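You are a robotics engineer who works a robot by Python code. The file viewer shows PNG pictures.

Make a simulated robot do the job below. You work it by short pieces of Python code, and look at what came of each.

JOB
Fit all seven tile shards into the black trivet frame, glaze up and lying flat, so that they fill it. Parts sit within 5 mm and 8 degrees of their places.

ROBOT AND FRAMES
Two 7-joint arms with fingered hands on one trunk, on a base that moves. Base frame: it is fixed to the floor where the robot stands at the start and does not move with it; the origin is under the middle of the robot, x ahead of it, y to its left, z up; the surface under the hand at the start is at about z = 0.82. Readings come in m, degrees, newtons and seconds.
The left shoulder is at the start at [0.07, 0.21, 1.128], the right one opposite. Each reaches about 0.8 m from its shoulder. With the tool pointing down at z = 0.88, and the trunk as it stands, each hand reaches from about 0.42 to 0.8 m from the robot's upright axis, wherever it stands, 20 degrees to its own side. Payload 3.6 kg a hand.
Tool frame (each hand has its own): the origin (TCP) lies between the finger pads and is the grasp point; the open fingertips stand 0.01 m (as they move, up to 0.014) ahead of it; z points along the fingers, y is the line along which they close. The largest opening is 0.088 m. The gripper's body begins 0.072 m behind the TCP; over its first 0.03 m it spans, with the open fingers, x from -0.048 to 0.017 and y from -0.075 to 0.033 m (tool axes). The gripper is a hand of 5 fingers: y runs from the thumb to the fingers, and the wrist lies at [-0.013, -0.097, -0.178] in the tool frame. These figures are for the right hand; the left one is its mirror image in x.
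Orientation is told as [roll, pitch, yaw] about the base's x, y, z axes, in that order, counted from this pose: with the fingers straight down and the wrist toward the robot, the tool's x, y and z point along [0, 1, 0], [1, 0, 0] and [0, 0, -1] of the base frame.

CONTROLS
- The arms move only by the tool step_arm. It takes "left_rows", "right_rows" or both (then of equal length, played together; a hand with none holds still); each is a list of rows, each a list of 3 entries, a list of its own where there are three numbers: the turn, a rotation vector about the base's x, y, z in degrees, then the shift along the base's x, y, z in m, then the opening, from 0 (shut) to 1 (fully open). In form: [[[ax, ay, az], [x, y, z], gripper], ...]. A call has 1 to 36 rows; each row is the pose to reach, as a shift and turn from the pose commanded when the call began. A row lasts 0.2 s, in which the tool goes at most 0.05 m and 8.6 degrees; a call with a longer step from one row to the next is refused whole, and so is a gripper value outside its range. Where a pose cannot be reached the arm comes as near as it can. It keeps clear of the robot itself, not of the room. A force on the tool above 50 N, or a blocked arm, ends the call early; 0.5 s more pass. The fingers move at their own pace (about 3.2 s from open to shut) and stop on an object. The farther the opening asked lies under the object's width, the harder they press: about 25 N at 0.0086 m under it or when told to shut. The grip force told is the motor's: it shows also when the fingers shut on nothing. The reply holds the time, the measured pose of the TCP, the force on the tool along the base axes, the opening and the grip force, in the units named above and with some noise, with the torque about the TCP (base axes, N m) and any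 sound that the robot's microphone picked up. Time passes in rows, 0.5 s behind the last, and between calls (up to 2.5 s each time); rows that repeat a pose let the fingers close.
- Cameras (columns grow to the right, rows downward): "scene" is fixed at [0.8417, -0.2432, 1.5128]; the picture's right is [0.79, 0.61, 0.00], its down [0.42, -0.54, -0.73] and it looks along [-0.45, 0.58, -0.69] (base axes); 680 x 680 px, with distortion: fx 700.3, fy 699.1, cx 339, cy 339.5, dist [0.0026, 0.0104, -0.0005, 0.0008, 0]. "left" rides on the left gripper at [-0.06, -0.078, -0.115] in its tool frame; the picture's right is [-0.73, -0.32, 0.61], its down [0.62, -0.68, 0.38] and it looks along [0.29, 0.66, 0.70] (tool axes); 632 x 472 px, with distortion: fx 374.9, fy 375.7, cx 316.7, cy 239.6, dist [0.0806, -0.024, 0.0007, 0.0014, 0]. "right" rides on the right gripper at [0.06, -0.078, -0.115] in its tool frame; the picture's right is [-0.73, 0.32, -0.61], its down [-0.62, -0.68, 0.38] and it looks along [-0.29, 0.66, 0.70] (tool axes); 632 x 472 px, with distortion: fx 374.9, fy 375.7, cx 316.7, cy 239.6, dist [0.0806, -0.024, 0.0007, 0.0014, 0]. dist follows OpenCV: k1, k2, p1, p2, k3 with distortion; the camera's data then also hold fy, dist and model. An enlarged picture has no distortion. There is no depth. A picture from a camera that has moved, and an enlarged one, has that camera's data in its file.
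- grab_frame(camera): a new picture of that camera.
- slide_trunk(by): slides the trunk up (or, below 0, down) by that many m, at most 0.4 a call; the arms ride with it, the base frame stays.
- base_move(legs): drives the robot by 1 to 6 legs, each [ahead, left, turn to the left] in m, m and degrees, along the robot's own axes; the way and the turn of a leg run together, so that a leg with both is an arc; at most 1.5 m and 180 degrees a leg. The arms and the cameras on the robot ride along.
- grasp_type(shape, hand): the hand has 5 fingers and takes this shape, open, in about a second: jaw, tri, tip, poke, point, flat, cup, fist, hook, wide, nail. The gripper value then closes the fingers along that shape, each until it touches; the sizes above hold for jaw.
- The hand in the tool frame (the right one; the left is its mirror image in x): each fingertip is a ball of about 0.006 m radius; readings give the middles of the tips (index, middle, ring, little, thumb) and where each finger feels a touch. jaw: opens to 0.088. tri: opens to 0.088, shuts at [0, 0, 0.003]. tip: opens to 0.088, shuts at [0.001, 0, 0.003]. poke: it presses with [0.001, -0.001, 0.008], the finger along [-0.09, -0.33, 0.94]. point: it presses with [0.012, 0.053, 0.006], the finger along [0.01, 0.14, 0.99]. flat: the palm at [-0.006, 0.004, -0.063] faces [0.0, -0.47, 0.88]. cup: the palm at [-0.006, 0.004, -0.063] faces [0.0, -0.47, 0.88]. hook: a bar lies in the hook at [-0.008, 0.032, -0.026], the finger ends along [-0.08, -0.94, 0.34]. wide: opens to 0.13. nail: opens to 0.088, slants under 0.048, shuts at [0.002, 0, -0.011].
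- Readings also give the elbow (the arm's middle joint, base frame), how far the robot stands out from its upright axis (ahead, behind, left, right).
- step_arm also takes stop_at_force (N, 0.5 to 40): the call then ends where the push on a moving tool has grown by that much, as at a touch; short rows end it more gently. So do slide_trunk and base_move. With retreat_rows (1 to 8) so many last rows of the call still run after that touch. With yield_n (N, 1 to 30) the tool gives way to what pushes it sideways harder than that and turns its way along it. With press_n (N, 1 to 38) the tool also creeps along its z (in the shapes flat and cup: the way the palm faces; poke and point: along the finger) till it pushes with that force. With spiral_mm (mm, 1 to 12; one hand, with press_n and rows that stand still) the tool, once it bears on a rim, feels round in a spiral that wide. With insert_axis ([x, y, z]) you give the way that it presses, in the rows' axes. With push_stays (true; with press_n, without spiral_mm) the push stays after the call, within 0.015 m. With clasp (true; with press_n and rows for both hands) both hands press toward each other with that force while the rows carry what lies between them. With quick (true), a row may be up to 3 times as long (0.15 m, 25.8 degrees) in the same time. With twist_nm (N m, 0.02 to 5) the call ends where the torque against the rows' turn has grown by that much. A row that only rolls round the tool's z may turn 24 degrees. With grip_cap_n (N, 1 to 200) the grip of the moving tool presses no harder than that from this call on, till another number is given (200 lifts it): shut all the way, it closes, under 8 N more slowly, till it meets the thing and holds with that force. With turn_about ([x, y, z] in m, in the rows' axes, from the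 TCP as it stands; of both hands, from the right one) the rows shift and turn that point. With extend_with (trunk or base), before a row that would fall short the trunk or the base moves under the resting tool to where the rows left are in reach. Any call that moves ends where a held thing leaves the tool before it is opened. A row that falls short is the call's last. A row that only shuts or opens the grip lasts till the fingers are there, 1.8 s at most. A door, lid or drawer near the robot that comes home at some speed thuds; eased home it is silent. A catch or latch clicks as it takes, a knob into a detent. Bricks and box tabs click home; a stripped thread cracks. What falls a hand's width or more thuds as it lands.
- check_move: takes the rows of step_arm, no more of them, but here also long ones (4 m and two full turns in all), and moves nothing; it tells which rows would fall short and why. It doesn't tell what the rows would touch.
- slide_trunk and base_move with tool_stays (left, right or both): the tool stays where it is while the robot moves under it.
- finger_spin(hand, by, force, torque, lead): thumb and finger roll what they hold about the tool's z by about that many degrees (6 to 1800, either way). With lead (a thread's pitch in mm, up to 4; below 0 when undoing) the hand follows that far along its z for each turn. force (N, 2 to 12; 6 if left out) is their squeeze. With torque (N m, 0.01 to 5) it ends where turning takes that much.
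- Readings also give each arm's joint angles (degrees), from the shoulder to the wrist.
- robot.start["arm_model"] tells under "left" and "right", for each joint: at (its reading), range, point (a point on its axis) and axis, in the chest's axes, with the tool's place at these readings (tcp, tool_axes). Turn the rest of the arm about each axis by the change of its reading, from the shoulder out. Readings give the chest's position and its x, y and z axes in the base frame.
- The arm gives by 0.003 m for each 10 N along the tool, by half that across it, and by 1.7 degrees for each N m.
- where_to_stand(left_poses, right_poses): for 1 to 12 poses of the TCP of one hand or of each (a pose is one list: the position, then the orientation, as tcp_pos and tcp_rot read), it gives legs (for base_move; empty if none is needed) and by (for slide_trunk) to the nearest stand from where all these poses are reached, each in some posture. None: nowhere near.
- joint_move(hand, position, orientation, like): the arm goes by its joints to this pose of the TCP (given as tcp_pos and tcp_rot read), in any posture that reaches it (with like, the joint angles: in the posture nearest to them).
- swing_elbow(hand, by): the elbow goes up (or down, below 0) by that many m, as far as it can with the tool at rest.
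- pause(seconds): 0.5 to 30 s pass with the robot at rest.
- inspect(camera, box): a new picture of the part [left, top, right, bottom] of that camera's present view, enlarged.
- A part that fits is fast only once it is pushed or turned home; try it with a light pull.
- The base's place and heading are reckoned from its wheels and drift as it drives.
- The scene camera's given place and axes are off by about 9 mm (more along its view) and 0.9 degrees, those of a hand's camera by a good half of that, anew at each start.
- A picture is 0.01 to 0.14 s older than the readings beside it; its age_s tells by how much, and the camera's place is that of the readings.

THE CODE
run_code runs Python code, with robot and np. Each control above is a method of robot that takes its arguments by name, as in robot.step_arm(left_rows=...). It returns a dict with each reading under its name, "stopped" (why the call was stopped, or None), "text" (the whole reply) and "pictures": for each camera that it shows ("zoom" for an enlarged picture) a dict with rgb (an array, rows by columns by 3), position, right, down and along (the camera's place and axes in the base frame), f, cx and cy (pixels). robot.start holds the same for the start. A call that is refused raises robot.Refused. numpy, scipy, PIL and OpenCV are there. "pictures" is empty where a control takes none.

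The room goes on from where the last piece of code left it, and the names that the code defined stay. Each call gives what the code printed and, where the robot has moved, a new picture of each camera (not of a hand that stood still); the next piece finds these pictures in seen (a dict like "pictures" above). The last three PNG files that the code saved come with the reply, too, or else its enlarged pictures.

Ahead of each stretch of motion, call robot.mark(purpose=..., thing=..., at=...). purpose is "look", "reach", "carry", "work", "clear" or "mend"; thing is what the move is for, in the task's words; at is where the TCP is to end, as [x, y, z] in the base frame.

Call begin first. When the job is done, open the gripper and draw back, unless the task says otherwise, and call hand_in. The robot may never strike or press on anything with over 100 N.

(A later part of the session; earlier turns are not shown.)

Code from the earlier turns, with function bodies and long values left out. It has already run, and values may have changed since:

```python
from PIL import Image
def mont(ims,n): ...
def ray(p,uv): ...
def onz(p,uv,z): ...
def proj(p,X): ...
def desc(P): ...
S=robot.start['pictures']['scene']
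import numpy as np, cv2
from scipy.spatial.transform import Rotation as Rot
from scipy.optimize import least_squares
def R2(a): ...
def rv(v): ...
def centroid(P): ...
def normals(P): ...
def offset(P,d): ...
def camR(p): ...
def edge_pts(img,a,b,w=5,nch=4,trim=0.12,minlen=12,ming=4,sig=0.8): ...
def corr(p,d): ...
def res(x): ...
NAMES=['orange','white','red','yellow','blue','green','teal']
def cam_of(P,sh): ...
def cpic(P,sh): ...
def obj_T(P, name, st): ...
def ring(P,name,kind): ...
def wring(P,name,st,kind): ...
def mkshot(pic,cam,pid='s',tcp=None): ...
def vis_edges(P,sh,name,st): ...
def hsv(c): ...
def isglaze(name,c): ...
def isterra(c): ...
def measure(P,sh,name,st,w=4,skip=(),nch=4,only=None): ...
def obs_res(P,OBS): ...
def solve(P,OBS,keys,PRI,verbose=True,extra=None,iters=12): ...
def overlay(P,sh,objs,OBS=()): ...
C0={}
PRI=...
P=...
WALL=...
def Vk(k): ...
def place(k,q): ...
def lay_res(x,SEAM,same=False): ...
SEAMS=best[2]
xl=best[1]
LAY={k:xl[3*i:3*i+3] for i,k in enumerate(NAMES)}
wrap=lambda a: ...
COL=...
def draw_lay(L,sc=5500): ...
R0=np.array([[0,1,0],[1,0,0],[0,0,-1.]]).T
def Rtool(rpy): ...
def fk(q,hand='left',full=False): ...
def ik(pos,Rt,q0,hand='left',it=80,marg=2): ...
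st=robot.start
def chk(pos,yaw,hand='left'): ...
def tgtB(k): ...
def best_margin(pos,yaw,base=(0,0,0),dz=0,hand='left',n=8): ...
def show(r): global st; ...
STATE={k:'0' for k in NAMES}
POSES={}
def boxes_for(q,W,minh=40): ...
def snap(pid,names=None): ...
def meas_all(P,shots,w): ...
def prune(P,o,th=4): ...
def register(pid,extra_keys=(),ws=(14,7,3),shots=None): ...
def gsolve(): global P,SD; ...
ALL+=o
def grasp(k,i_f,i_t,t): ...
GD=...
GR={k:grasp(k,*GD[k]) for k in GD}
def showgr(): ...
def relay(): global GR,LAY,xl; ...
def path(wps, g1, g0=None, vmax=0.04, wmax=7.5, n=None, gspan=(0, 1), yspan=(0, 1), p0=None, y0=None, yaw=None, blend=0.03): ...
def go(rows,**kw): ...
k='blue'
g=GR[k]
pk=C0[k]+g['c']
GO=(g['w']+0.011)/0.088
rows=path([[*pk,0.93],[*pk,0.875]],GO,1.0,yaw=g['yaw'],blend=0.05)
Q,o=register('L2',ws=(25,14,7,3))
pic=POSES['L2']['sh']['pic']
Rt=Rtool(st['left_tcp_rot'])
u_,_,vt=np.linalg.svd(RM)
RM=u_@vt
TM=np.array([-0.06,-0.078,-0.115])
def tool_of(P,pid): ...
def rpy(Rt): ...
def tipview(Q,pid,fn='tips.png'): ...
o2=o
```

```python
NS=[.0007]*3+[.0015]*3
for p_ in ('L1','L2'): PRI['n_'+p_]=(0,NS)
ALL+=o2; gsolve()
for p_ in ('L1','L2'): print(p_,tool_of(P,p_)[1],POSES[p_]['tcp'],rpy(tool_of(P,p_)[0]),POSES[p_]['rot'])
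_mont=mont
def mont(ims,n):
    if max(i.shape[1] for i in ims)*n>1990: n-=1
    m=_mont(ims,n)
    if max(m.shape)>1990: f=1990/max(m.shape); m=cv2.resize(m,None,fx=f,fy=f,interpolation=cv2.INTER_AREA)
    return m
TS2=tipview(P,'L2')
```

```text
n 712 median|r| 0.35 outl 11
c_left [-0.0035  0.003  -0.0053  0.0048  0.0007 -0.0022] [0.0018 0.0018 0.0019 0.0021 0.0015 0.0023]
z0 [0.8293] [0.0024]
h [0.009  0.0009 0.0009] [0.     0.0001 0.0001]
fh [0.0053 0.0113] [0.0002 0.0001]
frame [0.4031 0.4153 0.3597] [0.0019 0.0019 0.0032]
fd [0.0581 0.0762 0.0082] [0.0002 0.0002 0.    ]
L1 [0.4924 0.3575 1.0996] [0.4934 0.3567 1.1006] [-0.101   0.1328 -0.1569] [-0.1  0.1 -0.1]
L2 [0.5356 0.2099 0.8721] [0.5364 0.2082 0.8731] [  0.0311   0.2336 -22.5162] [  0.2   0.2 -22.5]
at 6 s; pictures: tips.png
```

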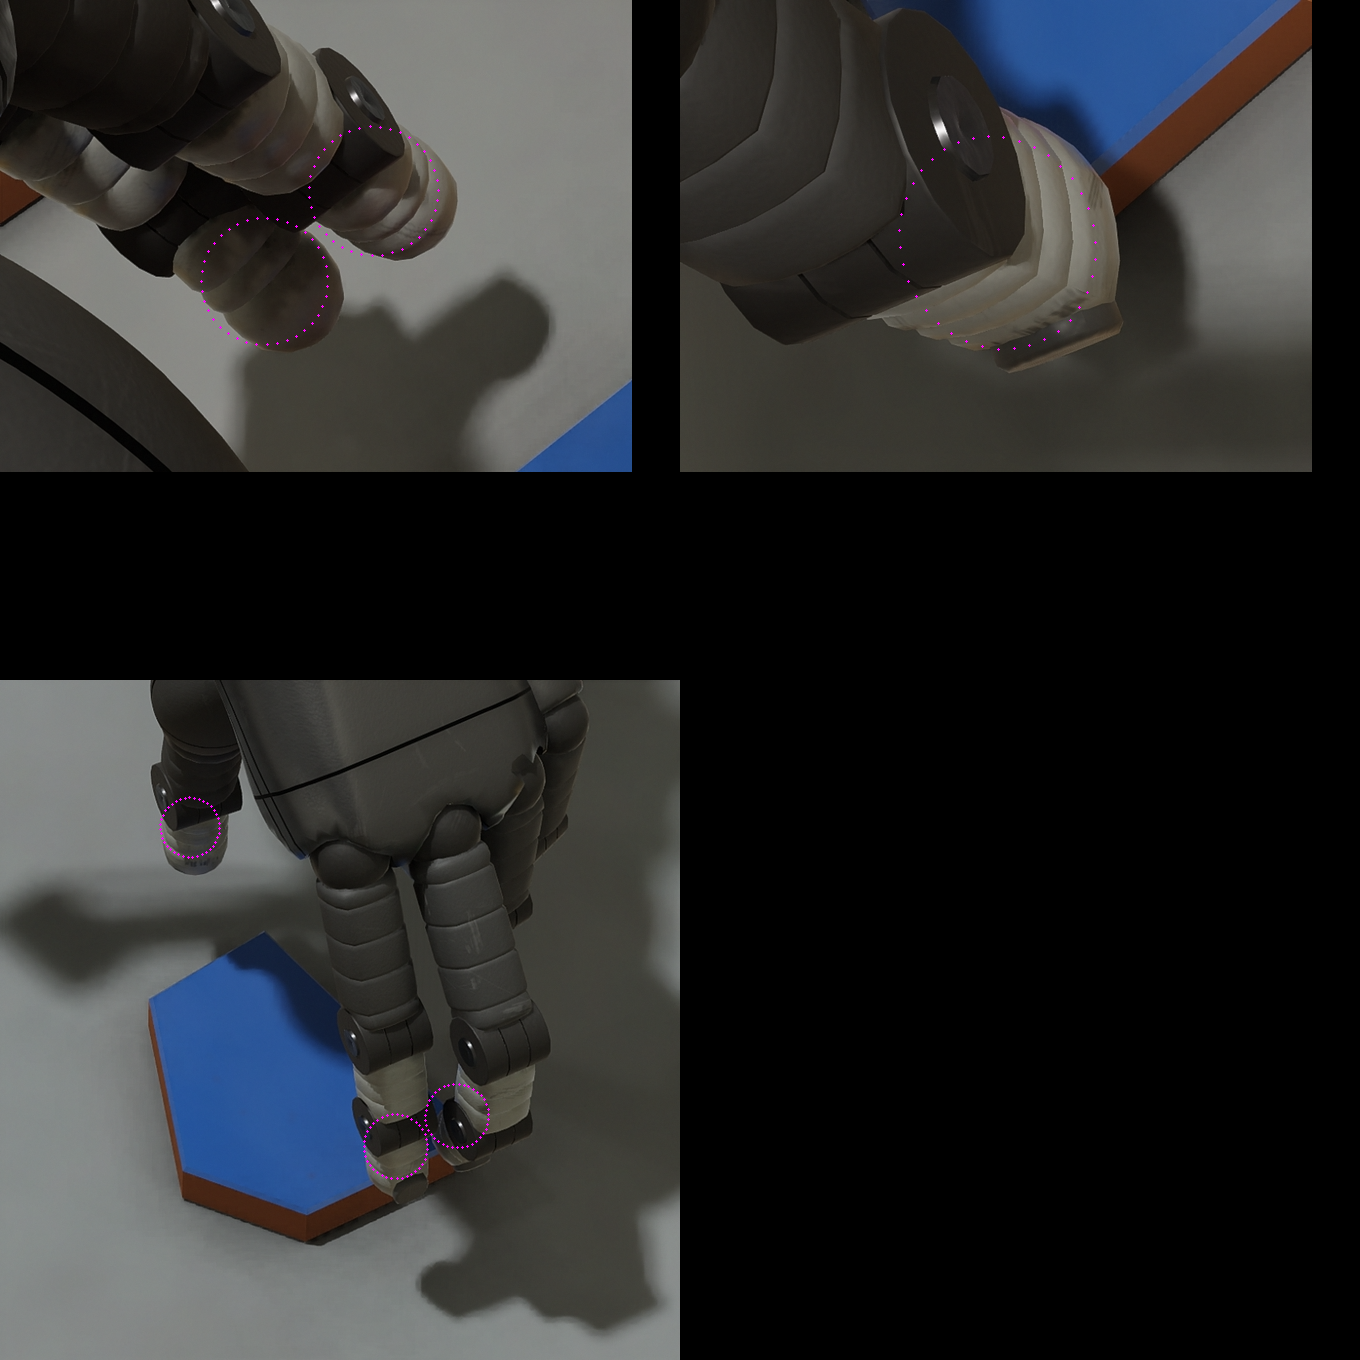

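```python
TIPOBS=[('L2',TS2[0],0,(394,196),5),('L2',TS2[0],1,(280,287),5),('L2',TS2[1],4,(340,240),10),('L2',TS2[2],4,(195,163),2.5),('L2',TS2[2],0,(397,486),4),('L2',TS2[2],1,(466,457),4)]
def EXTRA(P):
    o=[]
    for pid,sh,j,uv,sg in TIPOBS:
        Rt,t=tool_of(P,pid); o+=list((proj(cpic(P,sh),Rt@POSES[pid]['tips'][j]+t)[0]-uv)/sg)
    return np.array(o)
gsolve(); print(EXTRA(P)); relay()
for p_ in ('L1','L2'): print(p_,tool_of(P,p_)[1],POSES[p_]['tcp'],rpy(tool_of(P,p_)[0]),POSES[p_]['rot'])
_=tipview(P,'L2'); g=GR['blue']; print(C0['blue']+g['c'],g['yaw'],g['w'])
```

```text
n 712 median|r| 0.34 outl 11
c_left [-0.005   0.0022 -0.0084  0.004   0.0001 -0.0031] [0.0003 0.0004 0.0005 0.0018 0.0013 0.0019]
z0 [0.8339] [0.0008]
h [0.0089 0.0009 0.0009] [0.     0.0001 0.0001]
fh [0.0053 0.0112] [0.0002 0.0001]
frame [0.4019 0.4146 0.361 ] [0.0007 0.0007 0.0026]
fd [0.0578 0.0759 0.0081] [0.0002 0.0002 0.    ]
[-0.5758  0.5192  0.7238  0.0078 -0.6795 -1.1118 -0.3209  0.1433  0.7564 -0.4308 -1.1503 -0.8449]
gaps [0.5259 1.4881] rms 0.079
L1 [0.4924 0.3574 1.0994] [0.4934 0.3567 1.1006] [-0.1025  0.1374 -0.1586] [-0.1  0.1 -0.1]
L2 [0.5356 0.2099 0.8726] [0.5364 0.2082 0.8731] [  0.0348   0.226  -22.518 ] [  0.2   0.2 -22.5]
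[0.5318 0.2075] -22.390680377349497 0.06412534165740895
at 6 s; pictures: tips.png
```

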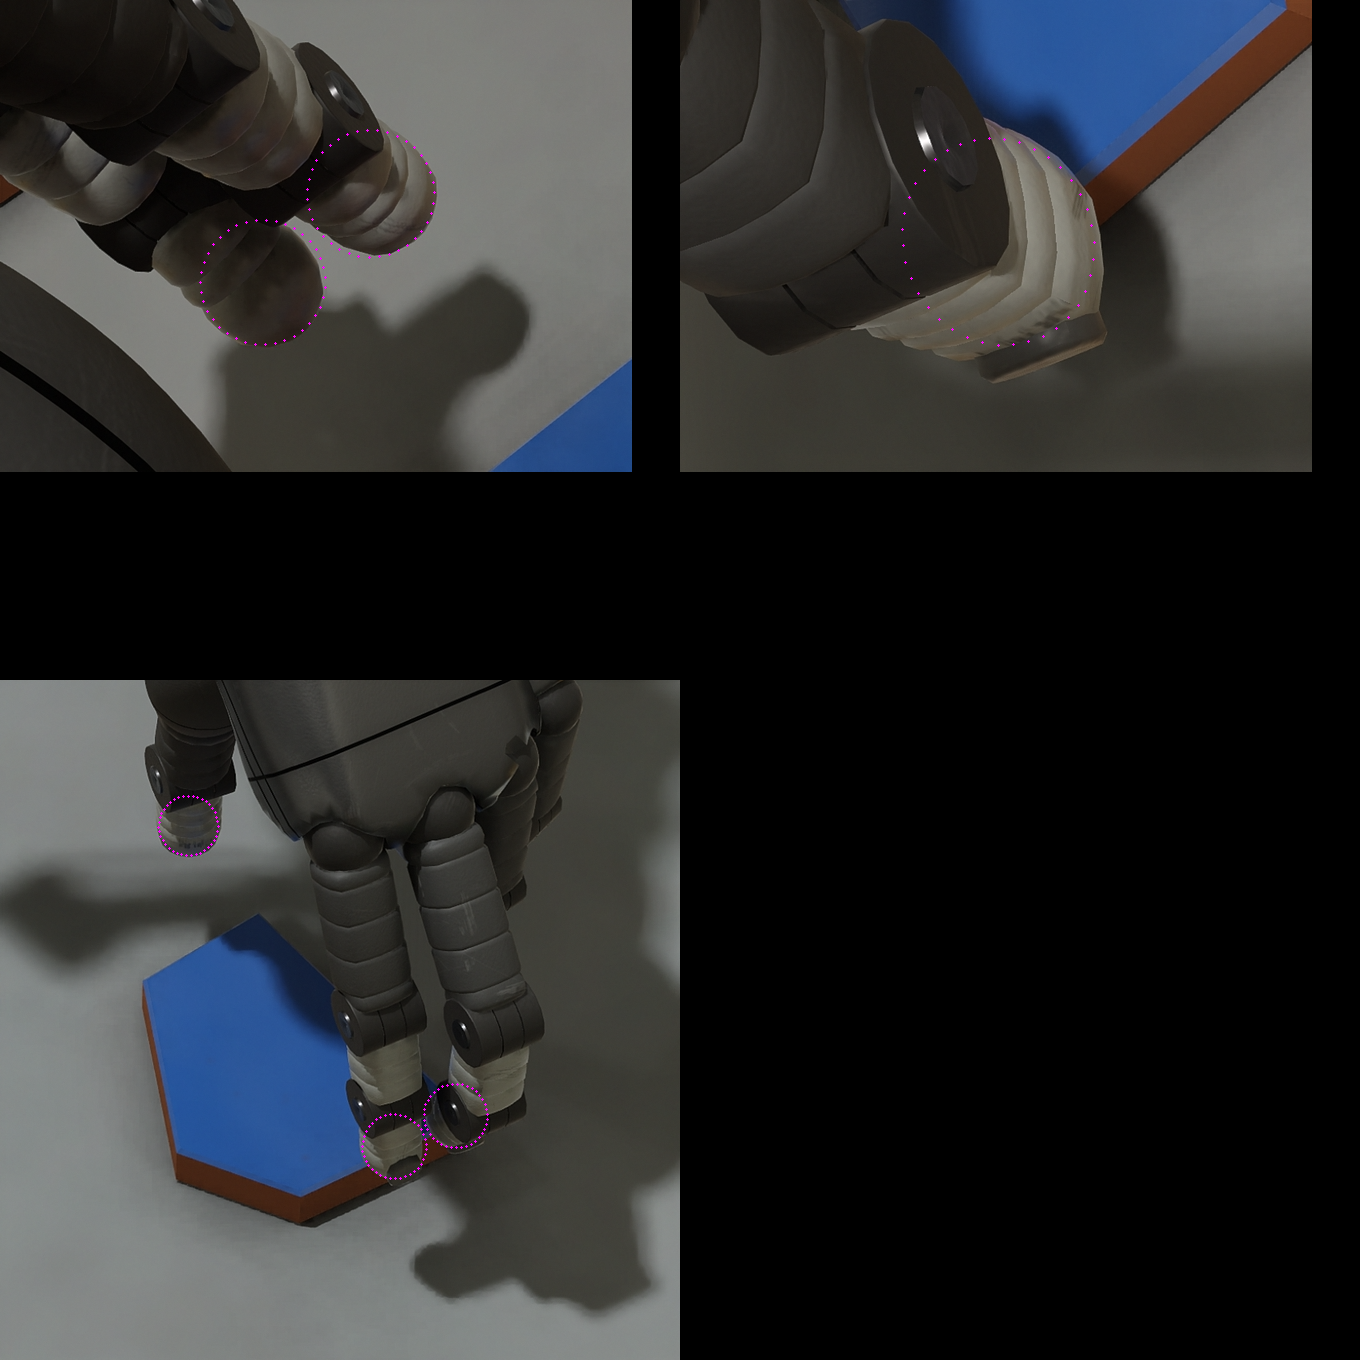

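```python
Rt,t=tool_of(P,'L2'); pk=C0['blue']+g['c']; d=pk-t[:2]
zs=[0.868,0.863,0.858,0.853,0.849,0.8465,0.845,0.8442,0.8435,0.8428,0.8421,0.8414,0.8407]
rows=[[[0,-0.2*min(1,(i+1)/3),0.1*min(1,(i+1)/3)],[*(d*min(1,(i+1)/3)).tolist(),float(z-t[2])],GO] for i,z in enumerate(zs)]
go(rows,stop_at_force=2.0)
snap('L3',['blue','teal','yellow']); Q,o=register('L3')
print(tool_of(Q,'L3')[1],rpy(tool_of(Q,'L3')[0]))
_=tipview(Q,'L3')
```

```text
rows 13 stopped stopped in row 13 (left hand): the force on the tool changed by as much as was asked; the commanded pose now lies on the row's line, as far along as the tool got
time: 9.2
left_tcp_pos: [0.5318, 0.2041, 0.8454]
left_tcp_rot: [0.2, 0.1, -22.5]
left_contact_force: [-0.2, 0.0, -1.0]
left_wrist_torque: [-0.02, -0.03, 0.0]
left_grip_width: 0.0757
left_grip_force: 0.1
left_shape: tri
left_fingertips: [[-0.0068, 0.0443, 0.0037], [0.007, 0.0442, 0.0031], [0.021, -0.0063, -0.0454], [0.0307, -0.007, -0.0516], [-0.0003, -0.044, 0.0029]]
left_touch: [-, [0.0106, 0.0446, 0.0106], -, -, -]
left_joint angles: [13.4, 69.0, -24.9, 126.1, 53.4, -59.3, 23.3]
left_elbow: [0.2122, 0.4288, 1.0189]
left joints allow a turn about the tool's z of: [140.0, -30.0]
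trunk travel left (down, up): [-0.664, 0.276]
robot x, y, heading: [0.0873, -0.0646, -0.2]
chest position: [0.0894, -0.0625, 1.1284]
stopped in row 13 (left hand): the force on the tool changed by as much as was asked; the commanded pose now lies on the row's line, as far along as the tool got
n 40 median|r| 0.15 outl 0
n [ 0.6249 -0.8439 -0.4265] [-0.1386 -0.1736 -0.0384]
[0.5312 0.206  0.8434] [  0.0573   0.103  -22.557 ]
at 9 s; pictures: scene, left, reg_L3.png, tips.png
```

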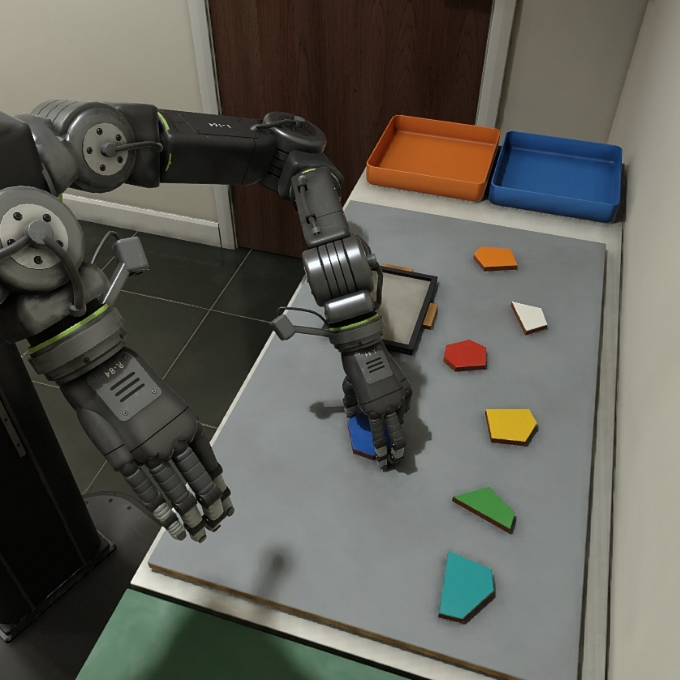

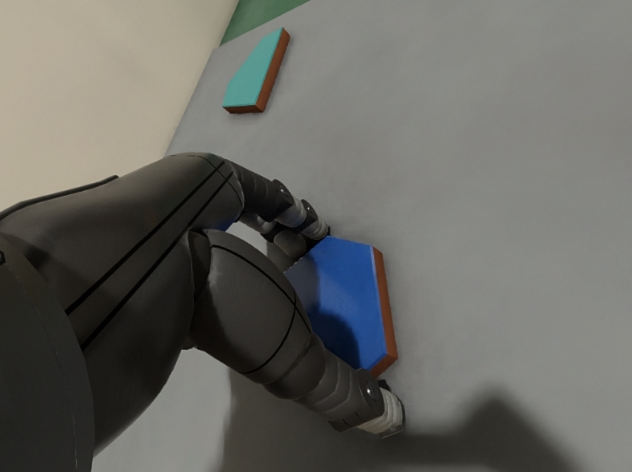

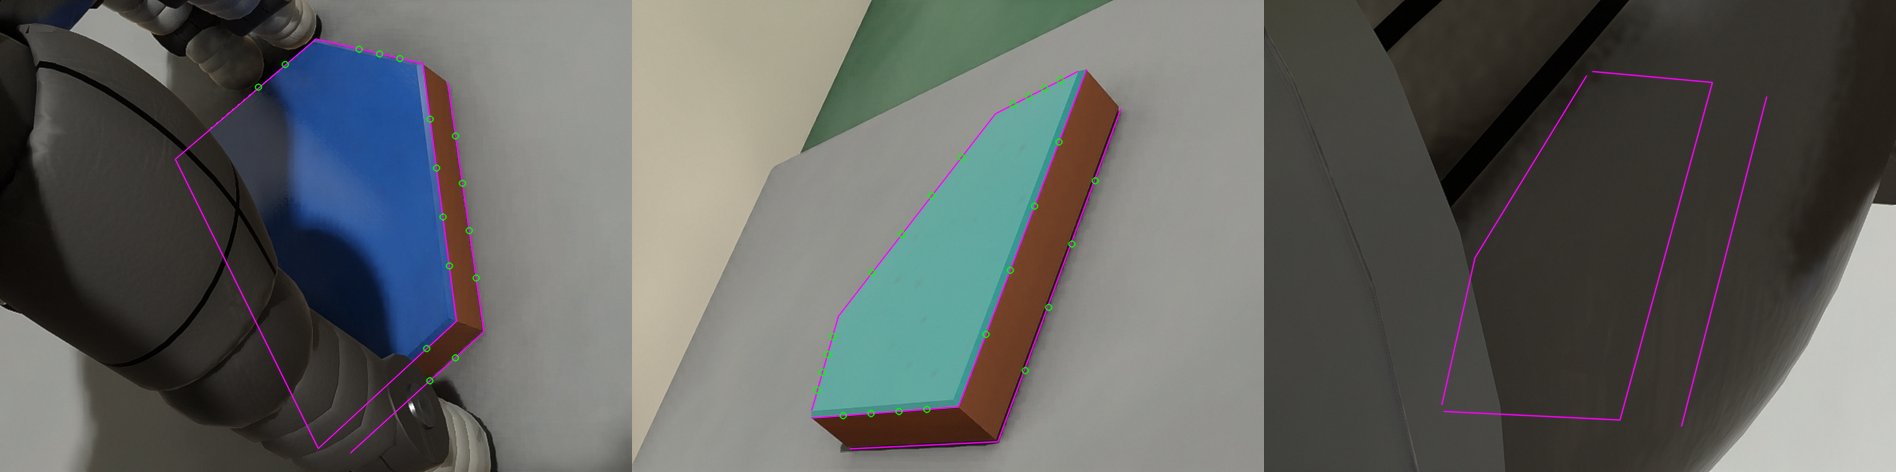

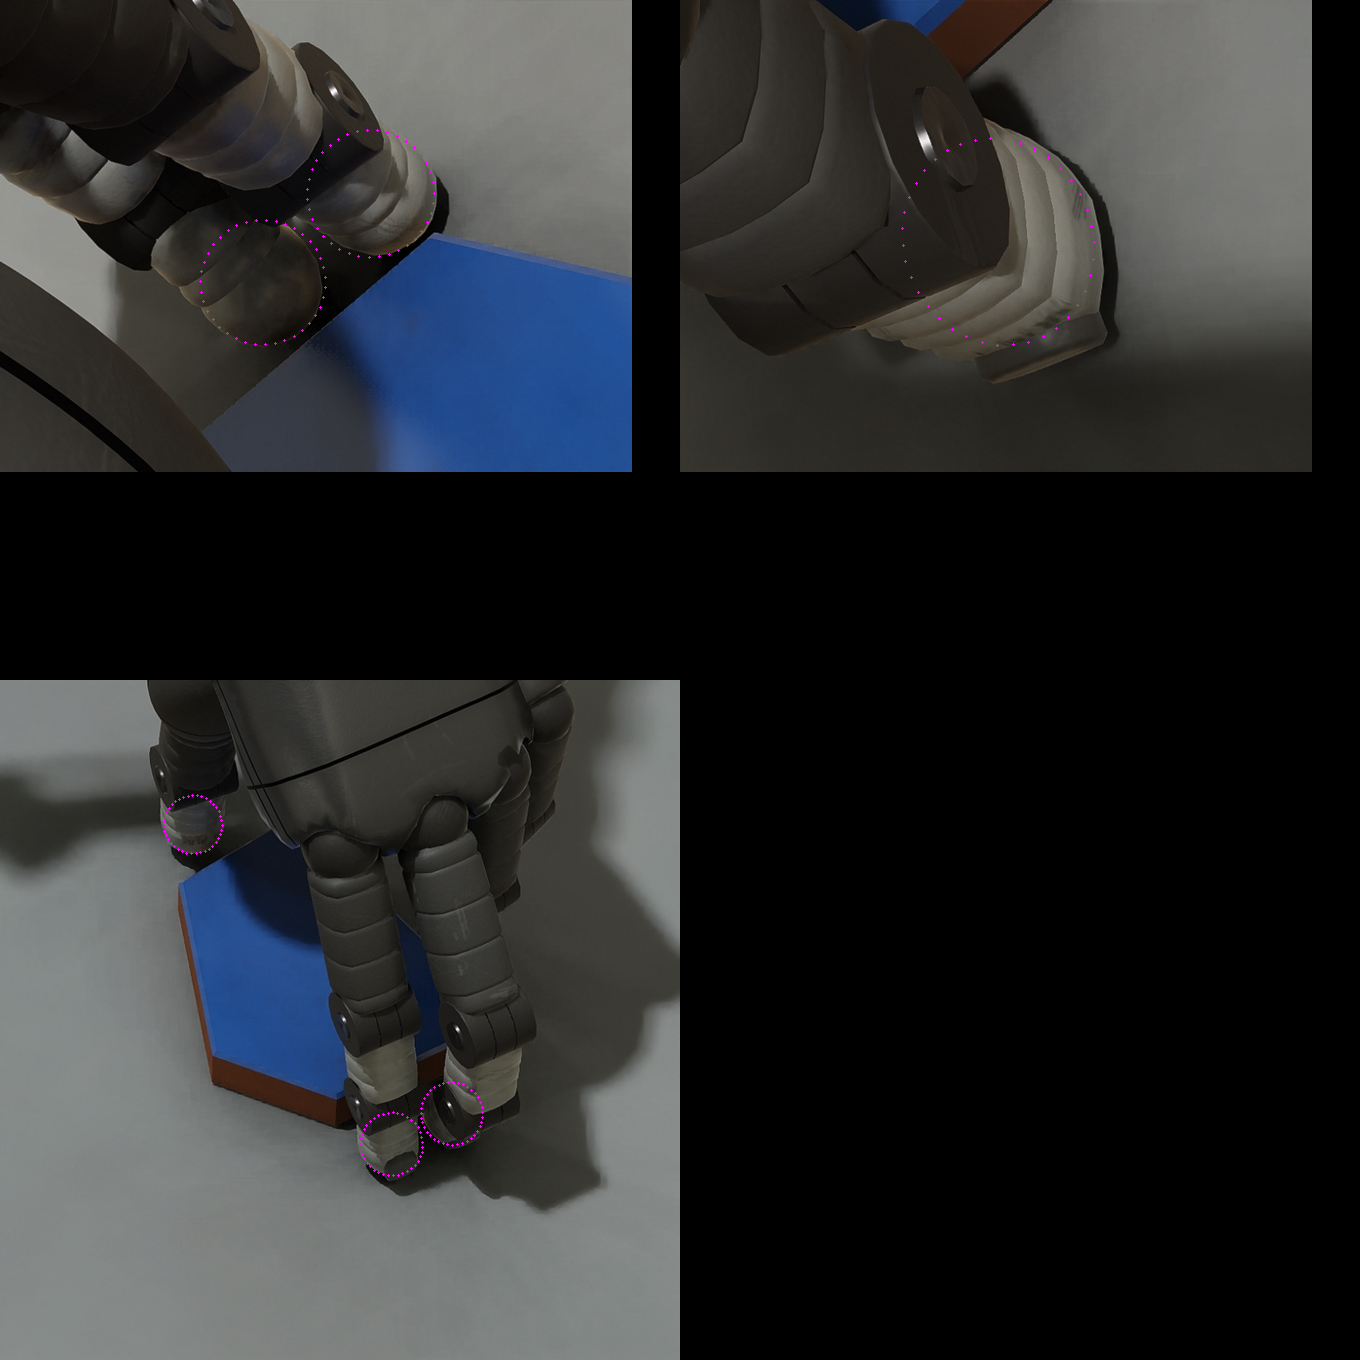

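```python
ALL+=o
rows=[[[0,0,0],[0.0004,0.001,0.002],GO],[[0,0,0],[0.0004,0.001,0.002],0.0],[[0,0,0],[0.0004,0.001,0.002],0.0]]
go(rows,grip_cap_n=8)
def newstate(k,s_,full=True):
    R,t=obj_T(P,k,STATE[k]); a=np.arctan2(R[1,0],R[0,0])
    P['p_%s_%s'%(k,s_)]=np.array([t[0],t[1],a,t[2],0,0] if full else [t[0],t[1],a]); STATE[k]=s_
def scene_shot(k,hs=56):
    W=wring(P,k,STATE[k],'ot' if k=='frame' else 's'); uv=proj(cpic(P,mkshot(S,'scene')),W); u,v=(uv.min(0)+uv.max(0))/2
    return (mkshot(robot.inspect(camera='scene',box=[int(u-hs),int(v-hs),int(u+hs),int(v+hs)])['pictures']['zoom'],'scene'),k,STATE[k])
newstate('blue','g')
snap('L4',['blue','teal']).append(scene_shot('blue')); Q,o=register('L4',['p_blue_g'])
print(tool_of(Q,'L4')[1],rpy(tool_of(Q,'L4')[0])); print(Q['p_blue_g']-P['p_blue_g'])
```

```text
rows 3 stopped None
time: 11.9
left_tcp_pos: [0.5302, 0.2048, 0.8461]
left_tcp_rot: [0.1, 0.1, -22.4]
left_contact_force: [0.0, 0.1, 0.2]
left_mean force: [0.04, -0.12, 0.09]
left_wrist_torque: [-0.02, -0.02, 0.02]
left_grip_width: 0.0597
left_grip_force: 8.2
left_shape: tri
left_fingertips: [[-0.0083, 0.0367, 0.0045], [0.0067, 0.0358, 0.0035], [0.0209, -0.0049, -0.0537], [0.0308, -0.005, -0.0589], [-0.0006, -0.0365, 0.0014]]
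left_touch: [[-0.0077, 0.0316, 0.004], [0.0071, 0.0327, 0.0031], -, -, [-0.0005, -0.0323, 0.0019]]
left_joint angles: [13.3, 69.5, -24.6, 126.4, 53.8, -59.4, 23.5]
left_elbow: [0.2106, 0.4294, 1.0177]
left joints allow a turn about the tool's z of: [140.0, -30.0]
trunk travel left (down, up): [-0.664, 0.276]
robot x, y, heading: [0.0873, -0.0646, -0.2]
chest position: [0.0894, -0.0624, 1.1284]
n 53 median|r| 0.22 outl 2
n [-0.2303  1.1049 -0.2212] [-0.067  -0.1093 -0.0234]
[0.53   0.2066 0.8459] [  0.0459   0.226  -22.5113]
[-0.0011 -0.     -0.0095  0.0007  0.0136 -0.0023]
at 12 s; pictures: scene, left, reg_L4.png
```

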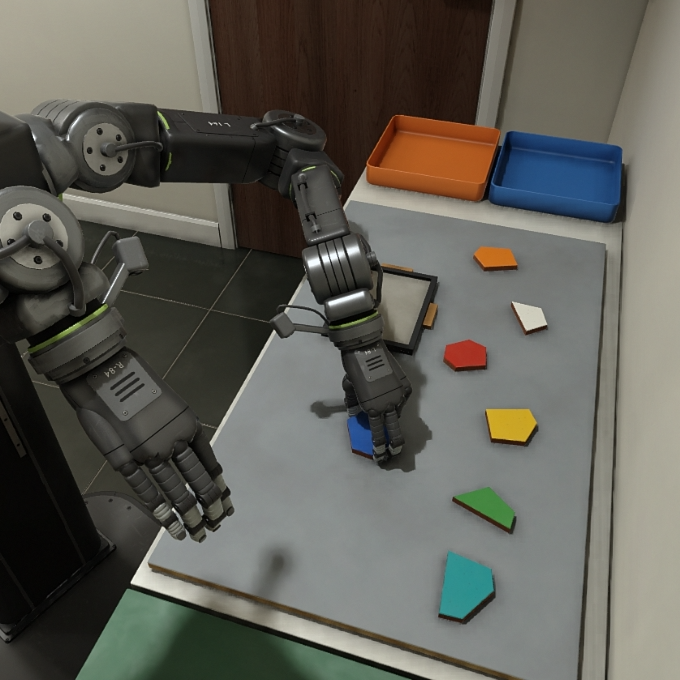

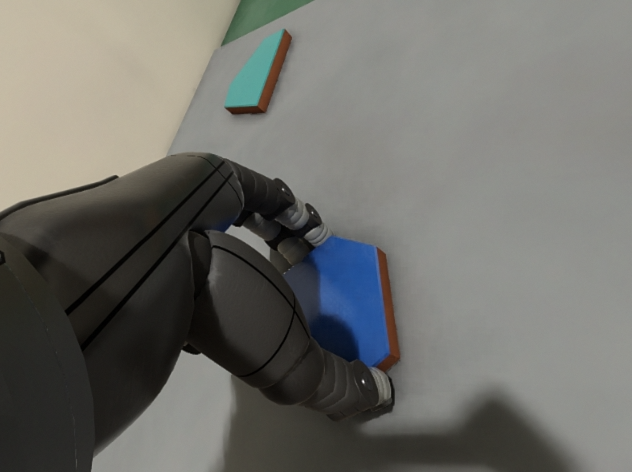

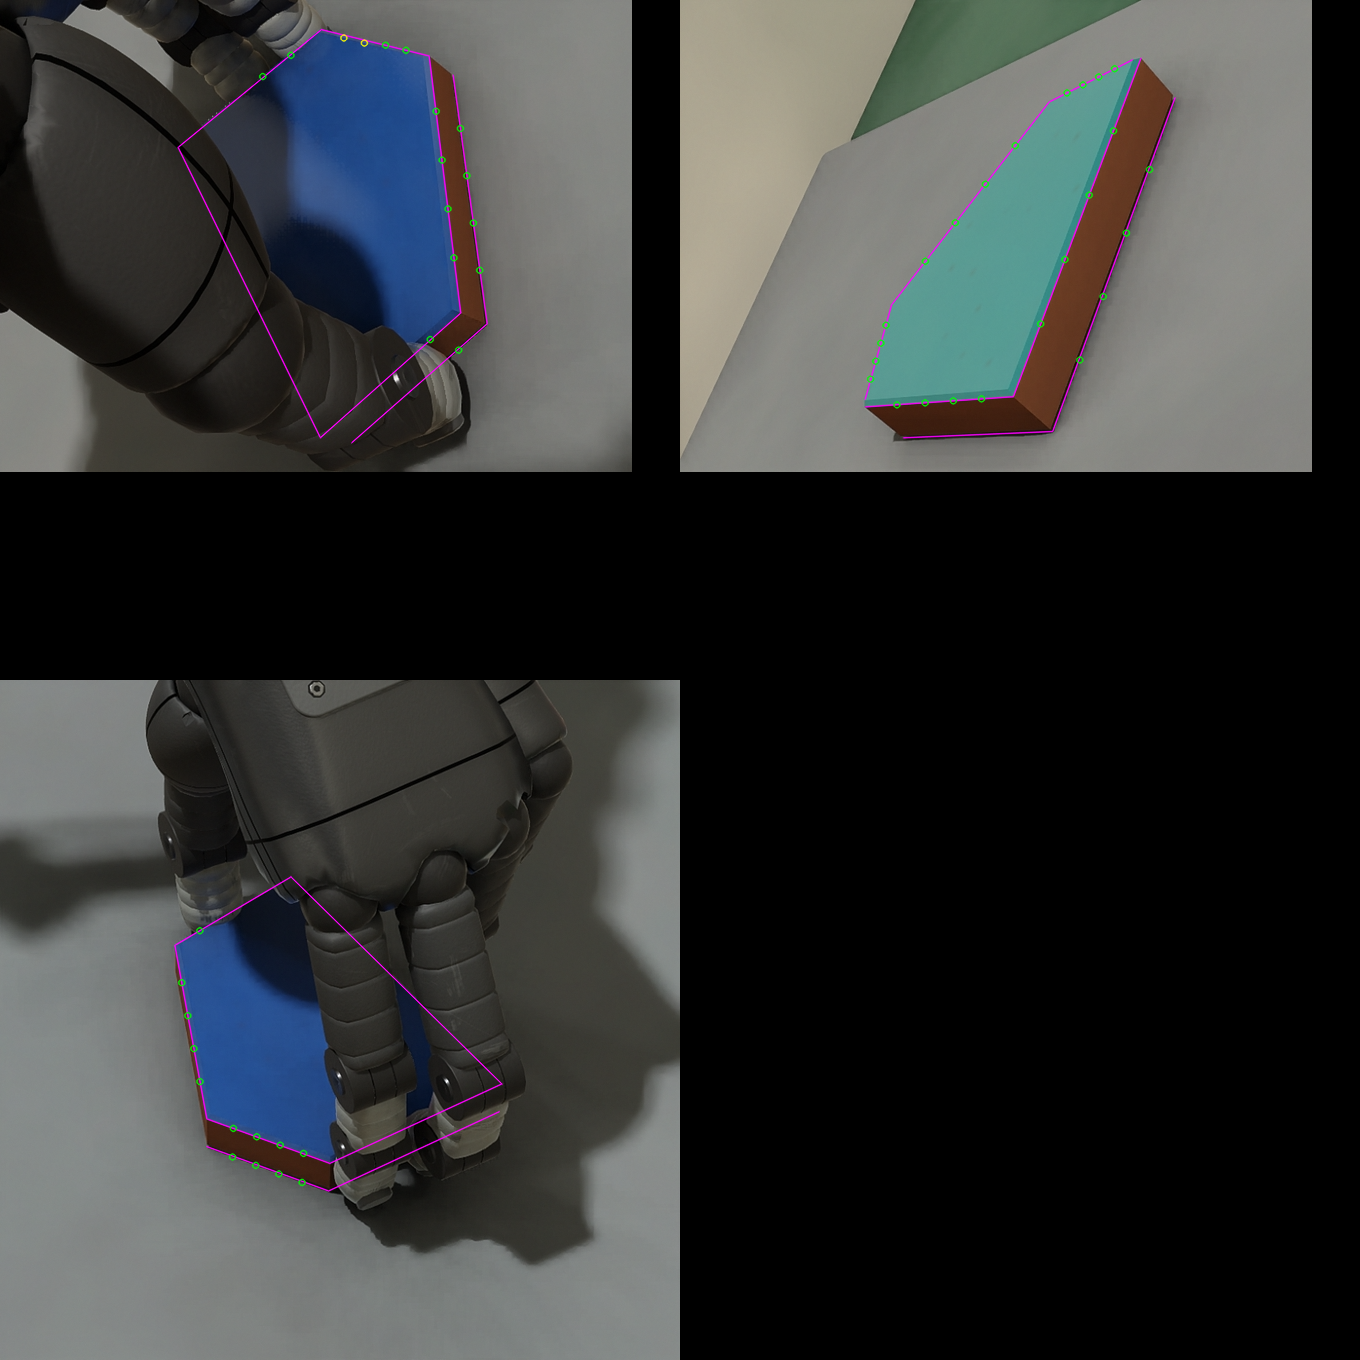

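```python
def fr2w(q,P_=None):  # layout coordinates -> world (x,y,angle)
    f=(P_ or P)['frame']; return np.r_[f[:2]-R2(f[2])@q[:2],q[2]+f[2]+np.pi]
def w2fr(X,P_=None):
    f=(P_ or P)['frame']; return -(np.asarray(X)[...,:2]-f[:2])@R2(f[2])
def delta(Q,pid,k,ql,zb,level=1.0):
    Rt,tt=tool_of(Q,pid); Rp,tp=obj_T(Q,k,STATE[k]); w=fr2w(ql,Q)
    pp=Q['p_%s_%s'%(k,STATE[k])]
    Rd=rv([pp[4]*(1-level),pp[5]*(1-level),0])@rv([0,0,w[2]]); dR=Rd@Rp.T
    tn=np.r_[w[:2],Q['z0'][0]+Q['fh'][0]+zb]+dR@(tt-tp)
    return np.degrees(Rot.from_matrix(dR).as_rotvec()),tn-tt
def setrot(rows,rvec):
    y=rows[-1][0][2]
    for r in rows: r[0]=(np.array(rvec)*r[0][2]/y).tolist()
    return rows
def carry(Q,pid,k,ql,zb=0.016,zc=0.895,level=0.0):
    rvec,d=delta(Q,pid,k,ql,zb,level); p0=np.array(st['left_tcp_pos']); p1=p0+d
    print('turn',rvec,'to',p1)
    robot.mark(purpose='carry',thing=k+' tile shard',at=[float(p1[0]),float(p1[1]),float(p1[2]-zb+0.003)])
    rows=path([[p0[0],p0[1],zc],[p1[0],p1[1],zc],p1],0.0,yaw=st['left_tcp_rot'][2]+rvec[2],vmax=0.03,wmax=7.5,yspan=(0.05,0.95),blend=0.04)
    return go(setrot(rows,rvec))
def held(Q,pid0,pid,k,s_,names,ws=(20,10,5,3)):
    Rt,tt=tool_of(Q,pid0); Rp,tp=obj_T(Q,k,STATE[k])
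    snap(pid,['frame'][:0] or [k])
    R1,t1=tool_of(P,pid); Rn=R1@Rt.T@Rp; tn=t1+R1@Rt.T@(tp-tt)
    a=np.arctan2(Rn[1,0],Rn[0,0]); tl=Rot.from_matrix(Rn@rv([0,0,-a])).as_rotvec()
    key='p_%s_%s'%(k,s_); P[key]=np.array([tn[0],tn[1],a,tn[2],tl[0],tl[1]]); STATE[k]=s_
    PRI[key]=(P[key].copy(),[.004,.004,.03,.004,.03,.03])
    snap(pid,[k]+names).append(scene_shot(k)); Q2,o=register(pid,[key],ws=ws)
    R1,t1=tool_of(Q2,pid); Rn,tn=obj_T(Q2,k,s_)
    print('tool',t1,rpy(R1)); print('in hand before',Rt.T@(tp-tt)*1000,'now',R1.T@(tn-t1)*1000,'turned',np.degrees(Rot.from_matrix((R1.T@Rn)@(Rt.T@Rp).T).as_rotvec()))
    report(Q2,k); return Q2,o
PLACED=[]
def report(Q,k):
    W=wring(Q,k,STATE[k],'b'); L=w2fr(W,Q); T=place(k,LAY[k]); pp=Q['p_%s_%s'%(k,STATE[k])]
    print(k,'off (layout mm)',((L-T).mean(0)*1000).round(2),'deg',round(wrap(np.degrees(pp[2]-fr2w(LAY[k],Q)[2])),2),'underside over floor',((W[:,2]-Q['z0'][0]-Q['fh'][0])*1000).round(1))
    F=ring(Q,'frame','it')[:,:2]; nf=normals(F)
    for kk,e,s_ in WALL:
        if kk==k: print('   wall',s_,[round(float((F[s_]-L[j%len(L)])@nf[s_]*1000),2) for j in (e,e+1)])
    for a,i,b,j in SEAMS:
        if b==k: a,i,b,j=b,j,a,i
        if a==k and b in PLACED:
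            B=w2fr(wring(Q,b,STATE[b],'b'),Q); n=normals(B)[j]
            print('   to',b,[round(float((L[jj%len(L)]-B[j])@n*1000),2) for jj in (i,i+1)])
Q4=Q
carry(Q4,'L4','blue',LAY['blue']+[-0.002,0.002,0],zb=0.013)
Q,o=held(Q4,'L4','L5','blue','h',['frame','red','white','yellow'])
```

```text
turn [-0.0824 -0.4845 35.7522] to [0.3614 0.4522 0.8637]
rows 17 stopped None
time: 15.7
left_tcp_pos: [0.3604, 0.4534, 0.8645]
left_tcp_rot: [0.0, -0.4, 13.3]
left_contact_force: [0.9, 0.2, -0.9]
left_wrist_torque: [-0.02, 0.05, 0.0]
left_grip_width: 0.0598
left_grip_force: 8.0
left_shape: tri
left_fingertips: [[-0.0083, 0.0367, 0.0045], [0.0067, 0.0358, 0.0035], [0.0214, -0.0043, -0.0556], [0.0305, -0.0042, -0.0597], [-0.0006, -0.0365, 0.0014]]
left_touch: [[-0.0079, 0.0317, 0.0033], [0.0071, 0.0314, 0.0033], -, -, [0.0008, -0.0321, 0.0026]]
left_joint angles: [37.4, 126.5, -83.8, 126.0, 39.6, -9.6, 64.4]
left_elbow: [0.0659, 0.413, 1.2575]
left joints allow a turn about the tool's z of: [360.0, -70.0]
trunk travel left (down, up): [-0.664, 0.276]
robot x, y, heading: [0.0873, -0.0646, -0.2]
chest position: [0.0889, -0.0614, 1.1284]
n 193 median|r| 1.11 outl 12
n [ 0.8145  1.667  -0.6131] [-0.1878 -0.3423 -0.1922]
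tool [0.3613 0.4543 0.8622] [-0.3268 -0.6444 13.1152]
in hand before [ 1.3257  5.4362 11.2335] now [ 1.442   5.3403 10.403 ] turned [-0.2697  1.2101  0.1738]
blue off (layout mm) [-2.24  1.64] deg -0.29 underside over floor [12.4 13.8 12.7 11.9 11.7]
   wall 1 [2.78, 2.89]
   wall 2 [2.02, 2.32]
at 16 s; pictures: scene, left, reg_L5.png
```

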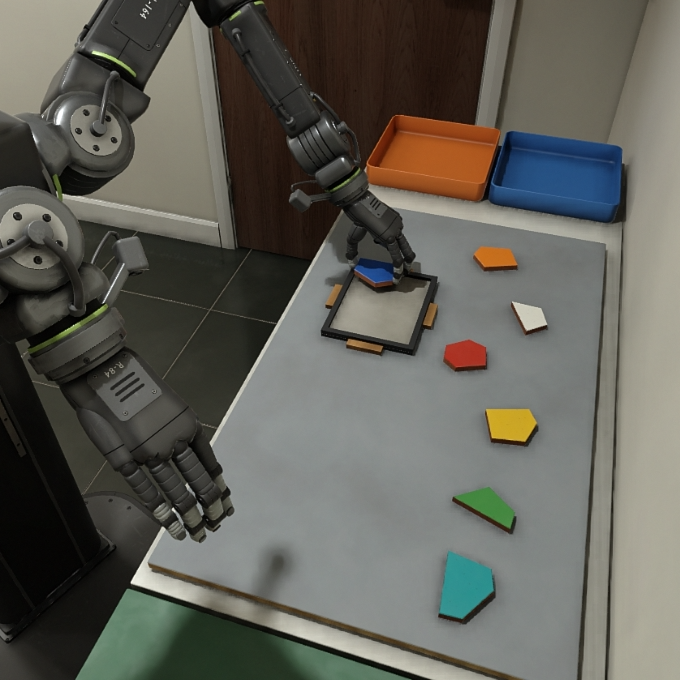

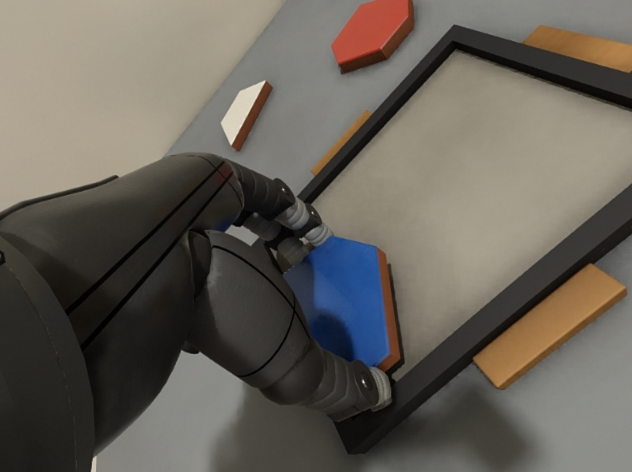

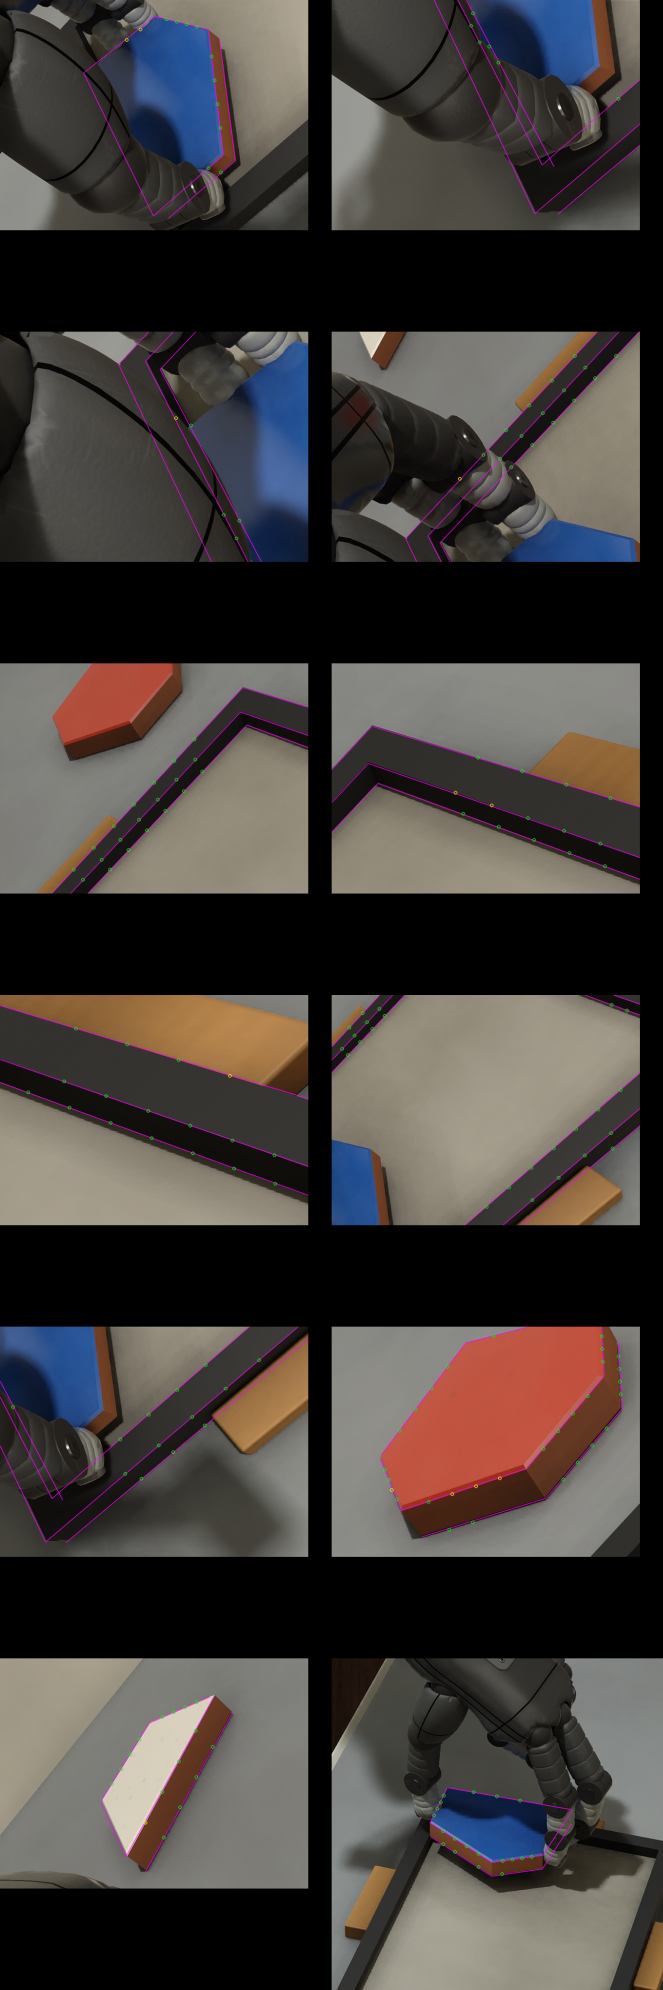

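```python
HM=np.zeros((472,632),np.uint8)
cv2.fillPoly(HM,[np.array([(0,205),(115,170),(190,148),(228,155),(290,178),(325,205),(345,240),(320,262),(300,280),(318,325),(350,358),(395,365),(410,410),(400,440),(330,440),(290,415),(240,392),(195,358),(185,362),(150,420),(100,472),(0,472)])],1)
def prisms(P,skip):
    out=[]
    for k in NAMES:
        if k==skip or STATE[k] is None: continue
        R,t=obj_T(P,k,STATE[k]); out.append((R,t,Vk(k),0,P['h'][0]+0.0007))
    R,t=obj_T(P,'frame','0'); I=ring(P,'frame','it')[:,:2]; O=ring(P,'frame','ot')[:,:2]
    if skip!='frame':
        for i in range(4): out.append((R,t,np.array([O[i],O[(i+1)%4],I[(i+1)%4],I[i]]),0,P['fh'][1]))
    return out
def hidden(PR,X,c,m=0.0003):
    for R,t,V,z0,z1 in PR:
        a=R.T@(X-t); d=R.T@(c-X); n=normals(V)
        N=np.r_[np.c_[n,np.zeros(len(n))],[[0,0,1],[0,0,-1]]]; o=np.r_[(n*V).sum(1),z1,-z0]+m
        num=o-N@a; den=N@d; tt=num/np.where(np.abs(den)<1e-12,1e-12,den)
        lo=max([0.0]+list(tt[den<0])); hi=min([1.0]+list(tt[den>0]))
        if lo<hi: return True
    return False
def meas_all(P,shots,w):
    o=[]
    for sh,k,s_ in shots:
        PR=prisms(P,k); Rc,tc=cam_of(P,sh)
        for ob in measure(P,sh,k,s_,w=w,nch=14 if k=='frame' else 6):
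            W=wring(P,k,s_,ob['kind']); a,b=W[ob['i']],W[(ob['i']+1)%len(W)]; keep=[]
            for j,r in enumerate(ob['r']):
                d=Rc@r; s=np.linalg.lstsq(np.c_[b-a,-d],tc-a,rcond=None)[0][0]; X=a+s*(b-a)
                if hidden(PR,X,tc): continue
                if sh['cam']=='left' and (k=='frame' or ob['kind']=='b'):
                    rr=r[0]**2+r[1]**2; u,v=r[:2]*(1+0.0806*rr-0.024*rr*rr)*375+[316.7,239.6]
                    if 0<=u<632 and 0<=v<472 and HM[int(v),int(u)]: continue
                keep.append(j)
            if keep:
                ob['uv']=ob['uv'][keep]; ob['r']=ob['r'][keep]
                # never trust an edge to better than 0.06 mm
                ob['sig']=max(ob['sig'],(2 if ob['kind'] in('b','ob','if','ot') else 1)*0.00006*ob['f']/np.linalg.norm(a-tc)); o.append(ob)
    return o
def mont(ims,n):
    if len(ims)>6:
        n=4; ims=[cv2.resize(i[86:594] if i.shape[0]==680 else i,(490,366),interpolation=cv2.INTER_AREA) for i in ims]
    elif max(i.shape[1] for i in ims)*n>1990: ims=[i[104:576,24:656] if i.shape[0]==680 else i for i in ims]
    m=_mont(ims,n)
    if max(m.shape)>1990: f=1990/max(m.shape); m=cv2.resize(m,None,fx=f,fy=f,interpolation=cv2.INTER_AREA)
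    return m
o=prune(Q,meas_all(Q,POSES['L5']['shots'],3)); P['p_blue_h']=Q['p_blue_h']; P['n_L5']=Q['n_L5']; ALL+=o
P.pop('p_blue_g')
NS=[.0008]*3+[.002]*3
for p_ in POSES: PRI['n_'+p_]=(0,NS)
gsolve(); relay()
for p_ in ('L1','L2','L3','L5'): print(p_,(tool_of(P,p_)[1]-POSES[p_]['tcp'])*1000,rpy(tool_of(P,p_)[0])-POSES[p_]['rot'])
report(P,'blue')
Rt,tt=tool_of(P,'L5'); tp=POSES['L5']['tips'][[0,1,4]]@Rt.T+tt; print(w2fr(tp)*1000,(tp[:,2]-P['z0']-P['fh'][0])*1000)
```

```text
n 977 median|r| 0.32 outl 17
c_left [-0.0047  0.0024 -0.0081  0.0053 -0.0015 -0.0047] [0.0003 0.0004 0.0004 0.0015 0.0012 0.0016]
z0 [0.8341] [0.0006]
h [0.0089 0.0009 0.0009] [0.     0.0001 0.0001]
fh [0.0058 0.0117] [0.0001 0.0001]
frame [0.4018 0.4139 0.3618] [0.0005 0.0005 0.0021]
fd [0.0579 0.0758 0.0081] [0.0001 0.0001 0.    ]
gaps [0.8118 1.1362] rms 0.086
L1 [-1.7206  0.5019 -1.3738] [0.0264 0.0206 0.0028]
L2 [-0.708   1.7297 -0.3004] [-0.0823  0.0465  0.0278]
L3 [-0.7035  1.9337 -1.5519] [-0.0907  0.0935  0.0019]
L5 [ 0.3117  0.2147 -0.9096] [-0.2109  0.051  -0.1278]
blue off (layout mm) [-2.11  1.1 ] deg -0.24 underside over floor [12.3 13.3 12.5 11.8 11.7]
   wall 1 [2.86, 3.09]
   wall 2 [1.75, 1.99]
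[[-10.9936 -38.6025]
 [-12.0695 -53.5948]
 [ 60.5729 -55.8792]] [19.5039 20.4432 22.1297]
at 16 s; pictures: none, as the robot has not moved
```

```python
def lay2w(d): return -R2(P['frame'][2])@np.asarray(d,float)
def steps(seq,g=0.0,rvec=(0,0,0),nrot=2):
    # seq: (dx,dy in layout mm, dz mm)
    return [[(np.array(rvec)*min(1,(i+1)/nrot)).tolist(),[*lay2w(np.array(s[:2])/1000).tolist(),s[2]/1000],float(s[3]) if len(s)>3 else g] for i,s in enumerate(seq)]
Q5=dict(P)
go(steps([(0.4,0,-2),(0.8,0.1,-4.5),(1.2,0.3,-6.5),(1.7,0.7,-8),(2.2,1.1,-8.7),(2.5,1.4,-9)],rvec=(0,0,0.25)),stop_at_force=3)
Q,o=held(Q5,'L5','L6','blue','i',['frame','red','white'],ws=(12,6,3))
```

```text
rows 6 stopped None
time: 17.3
left_tcp_pos: [0.361, 0.4501, 0.8564]
left_tcp_rot: [-0.1, -0.2, 13.7]
left_contact_force: [0.5, 1.2, 1.9]
left_wrist_torque: [-0.03, 0.07, -0.03]
left_grip_width: 0.0598
left_grip_force: 8.0
left_shape: tri
left_fingertips: [[-0.0083, 0.0367, 0.0045], [0.0067, 0.0358, 0.0035], [0.0214, -0.0043, -0.0556], [0.0305, -0.0042, -0.0597], [-0.0006, -0.0365, 0.0014]]
left_touch: [[-0.0082, 0.0324, 0.0045], [0.0072, 0.0326, 0.0034], -, -, [0.0, -0.0336, 0.0041]]
left_joint angles: [40.5, 125.2, -86.3, 126.2, 37.9, -11.6, 64.9]
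left_elbow: [0.0589, 0.4135, 1.2446]
left joints allow a turn about the tool's z of: [360.0, -70.0]
trunk travel left (down, up): [-0.664, 0.276]
robot x, y, heading: [0.0873, -0.0646, -0.2]
chest position: [0.0888, -0.0615, 1.1285]
n 243 median|r| 0.31 outl 9
n [0.2246 0.8151 0.0165] [-0.0964 -0.1539 -0.0962]
tool [0.3598 0.451  0.8552] [-0.2131 -0.2706 13.6724]
in hand before [ 1.3683  5.6872 11.3477] now [ 1.4666  5.5032 11.1697] turned [ 0.3021 -0.0113  0.1509]
blue off (layout mm) [-0.16  3.12] deg 0.1 underside over floor [4.4 5.  4.1 3.6 3.7]
   wall 1 [0.96, 1.0]
   wall 2 [3.97, 3.8]
at 17 s; pictures: scene, left, reg_L6.png
```

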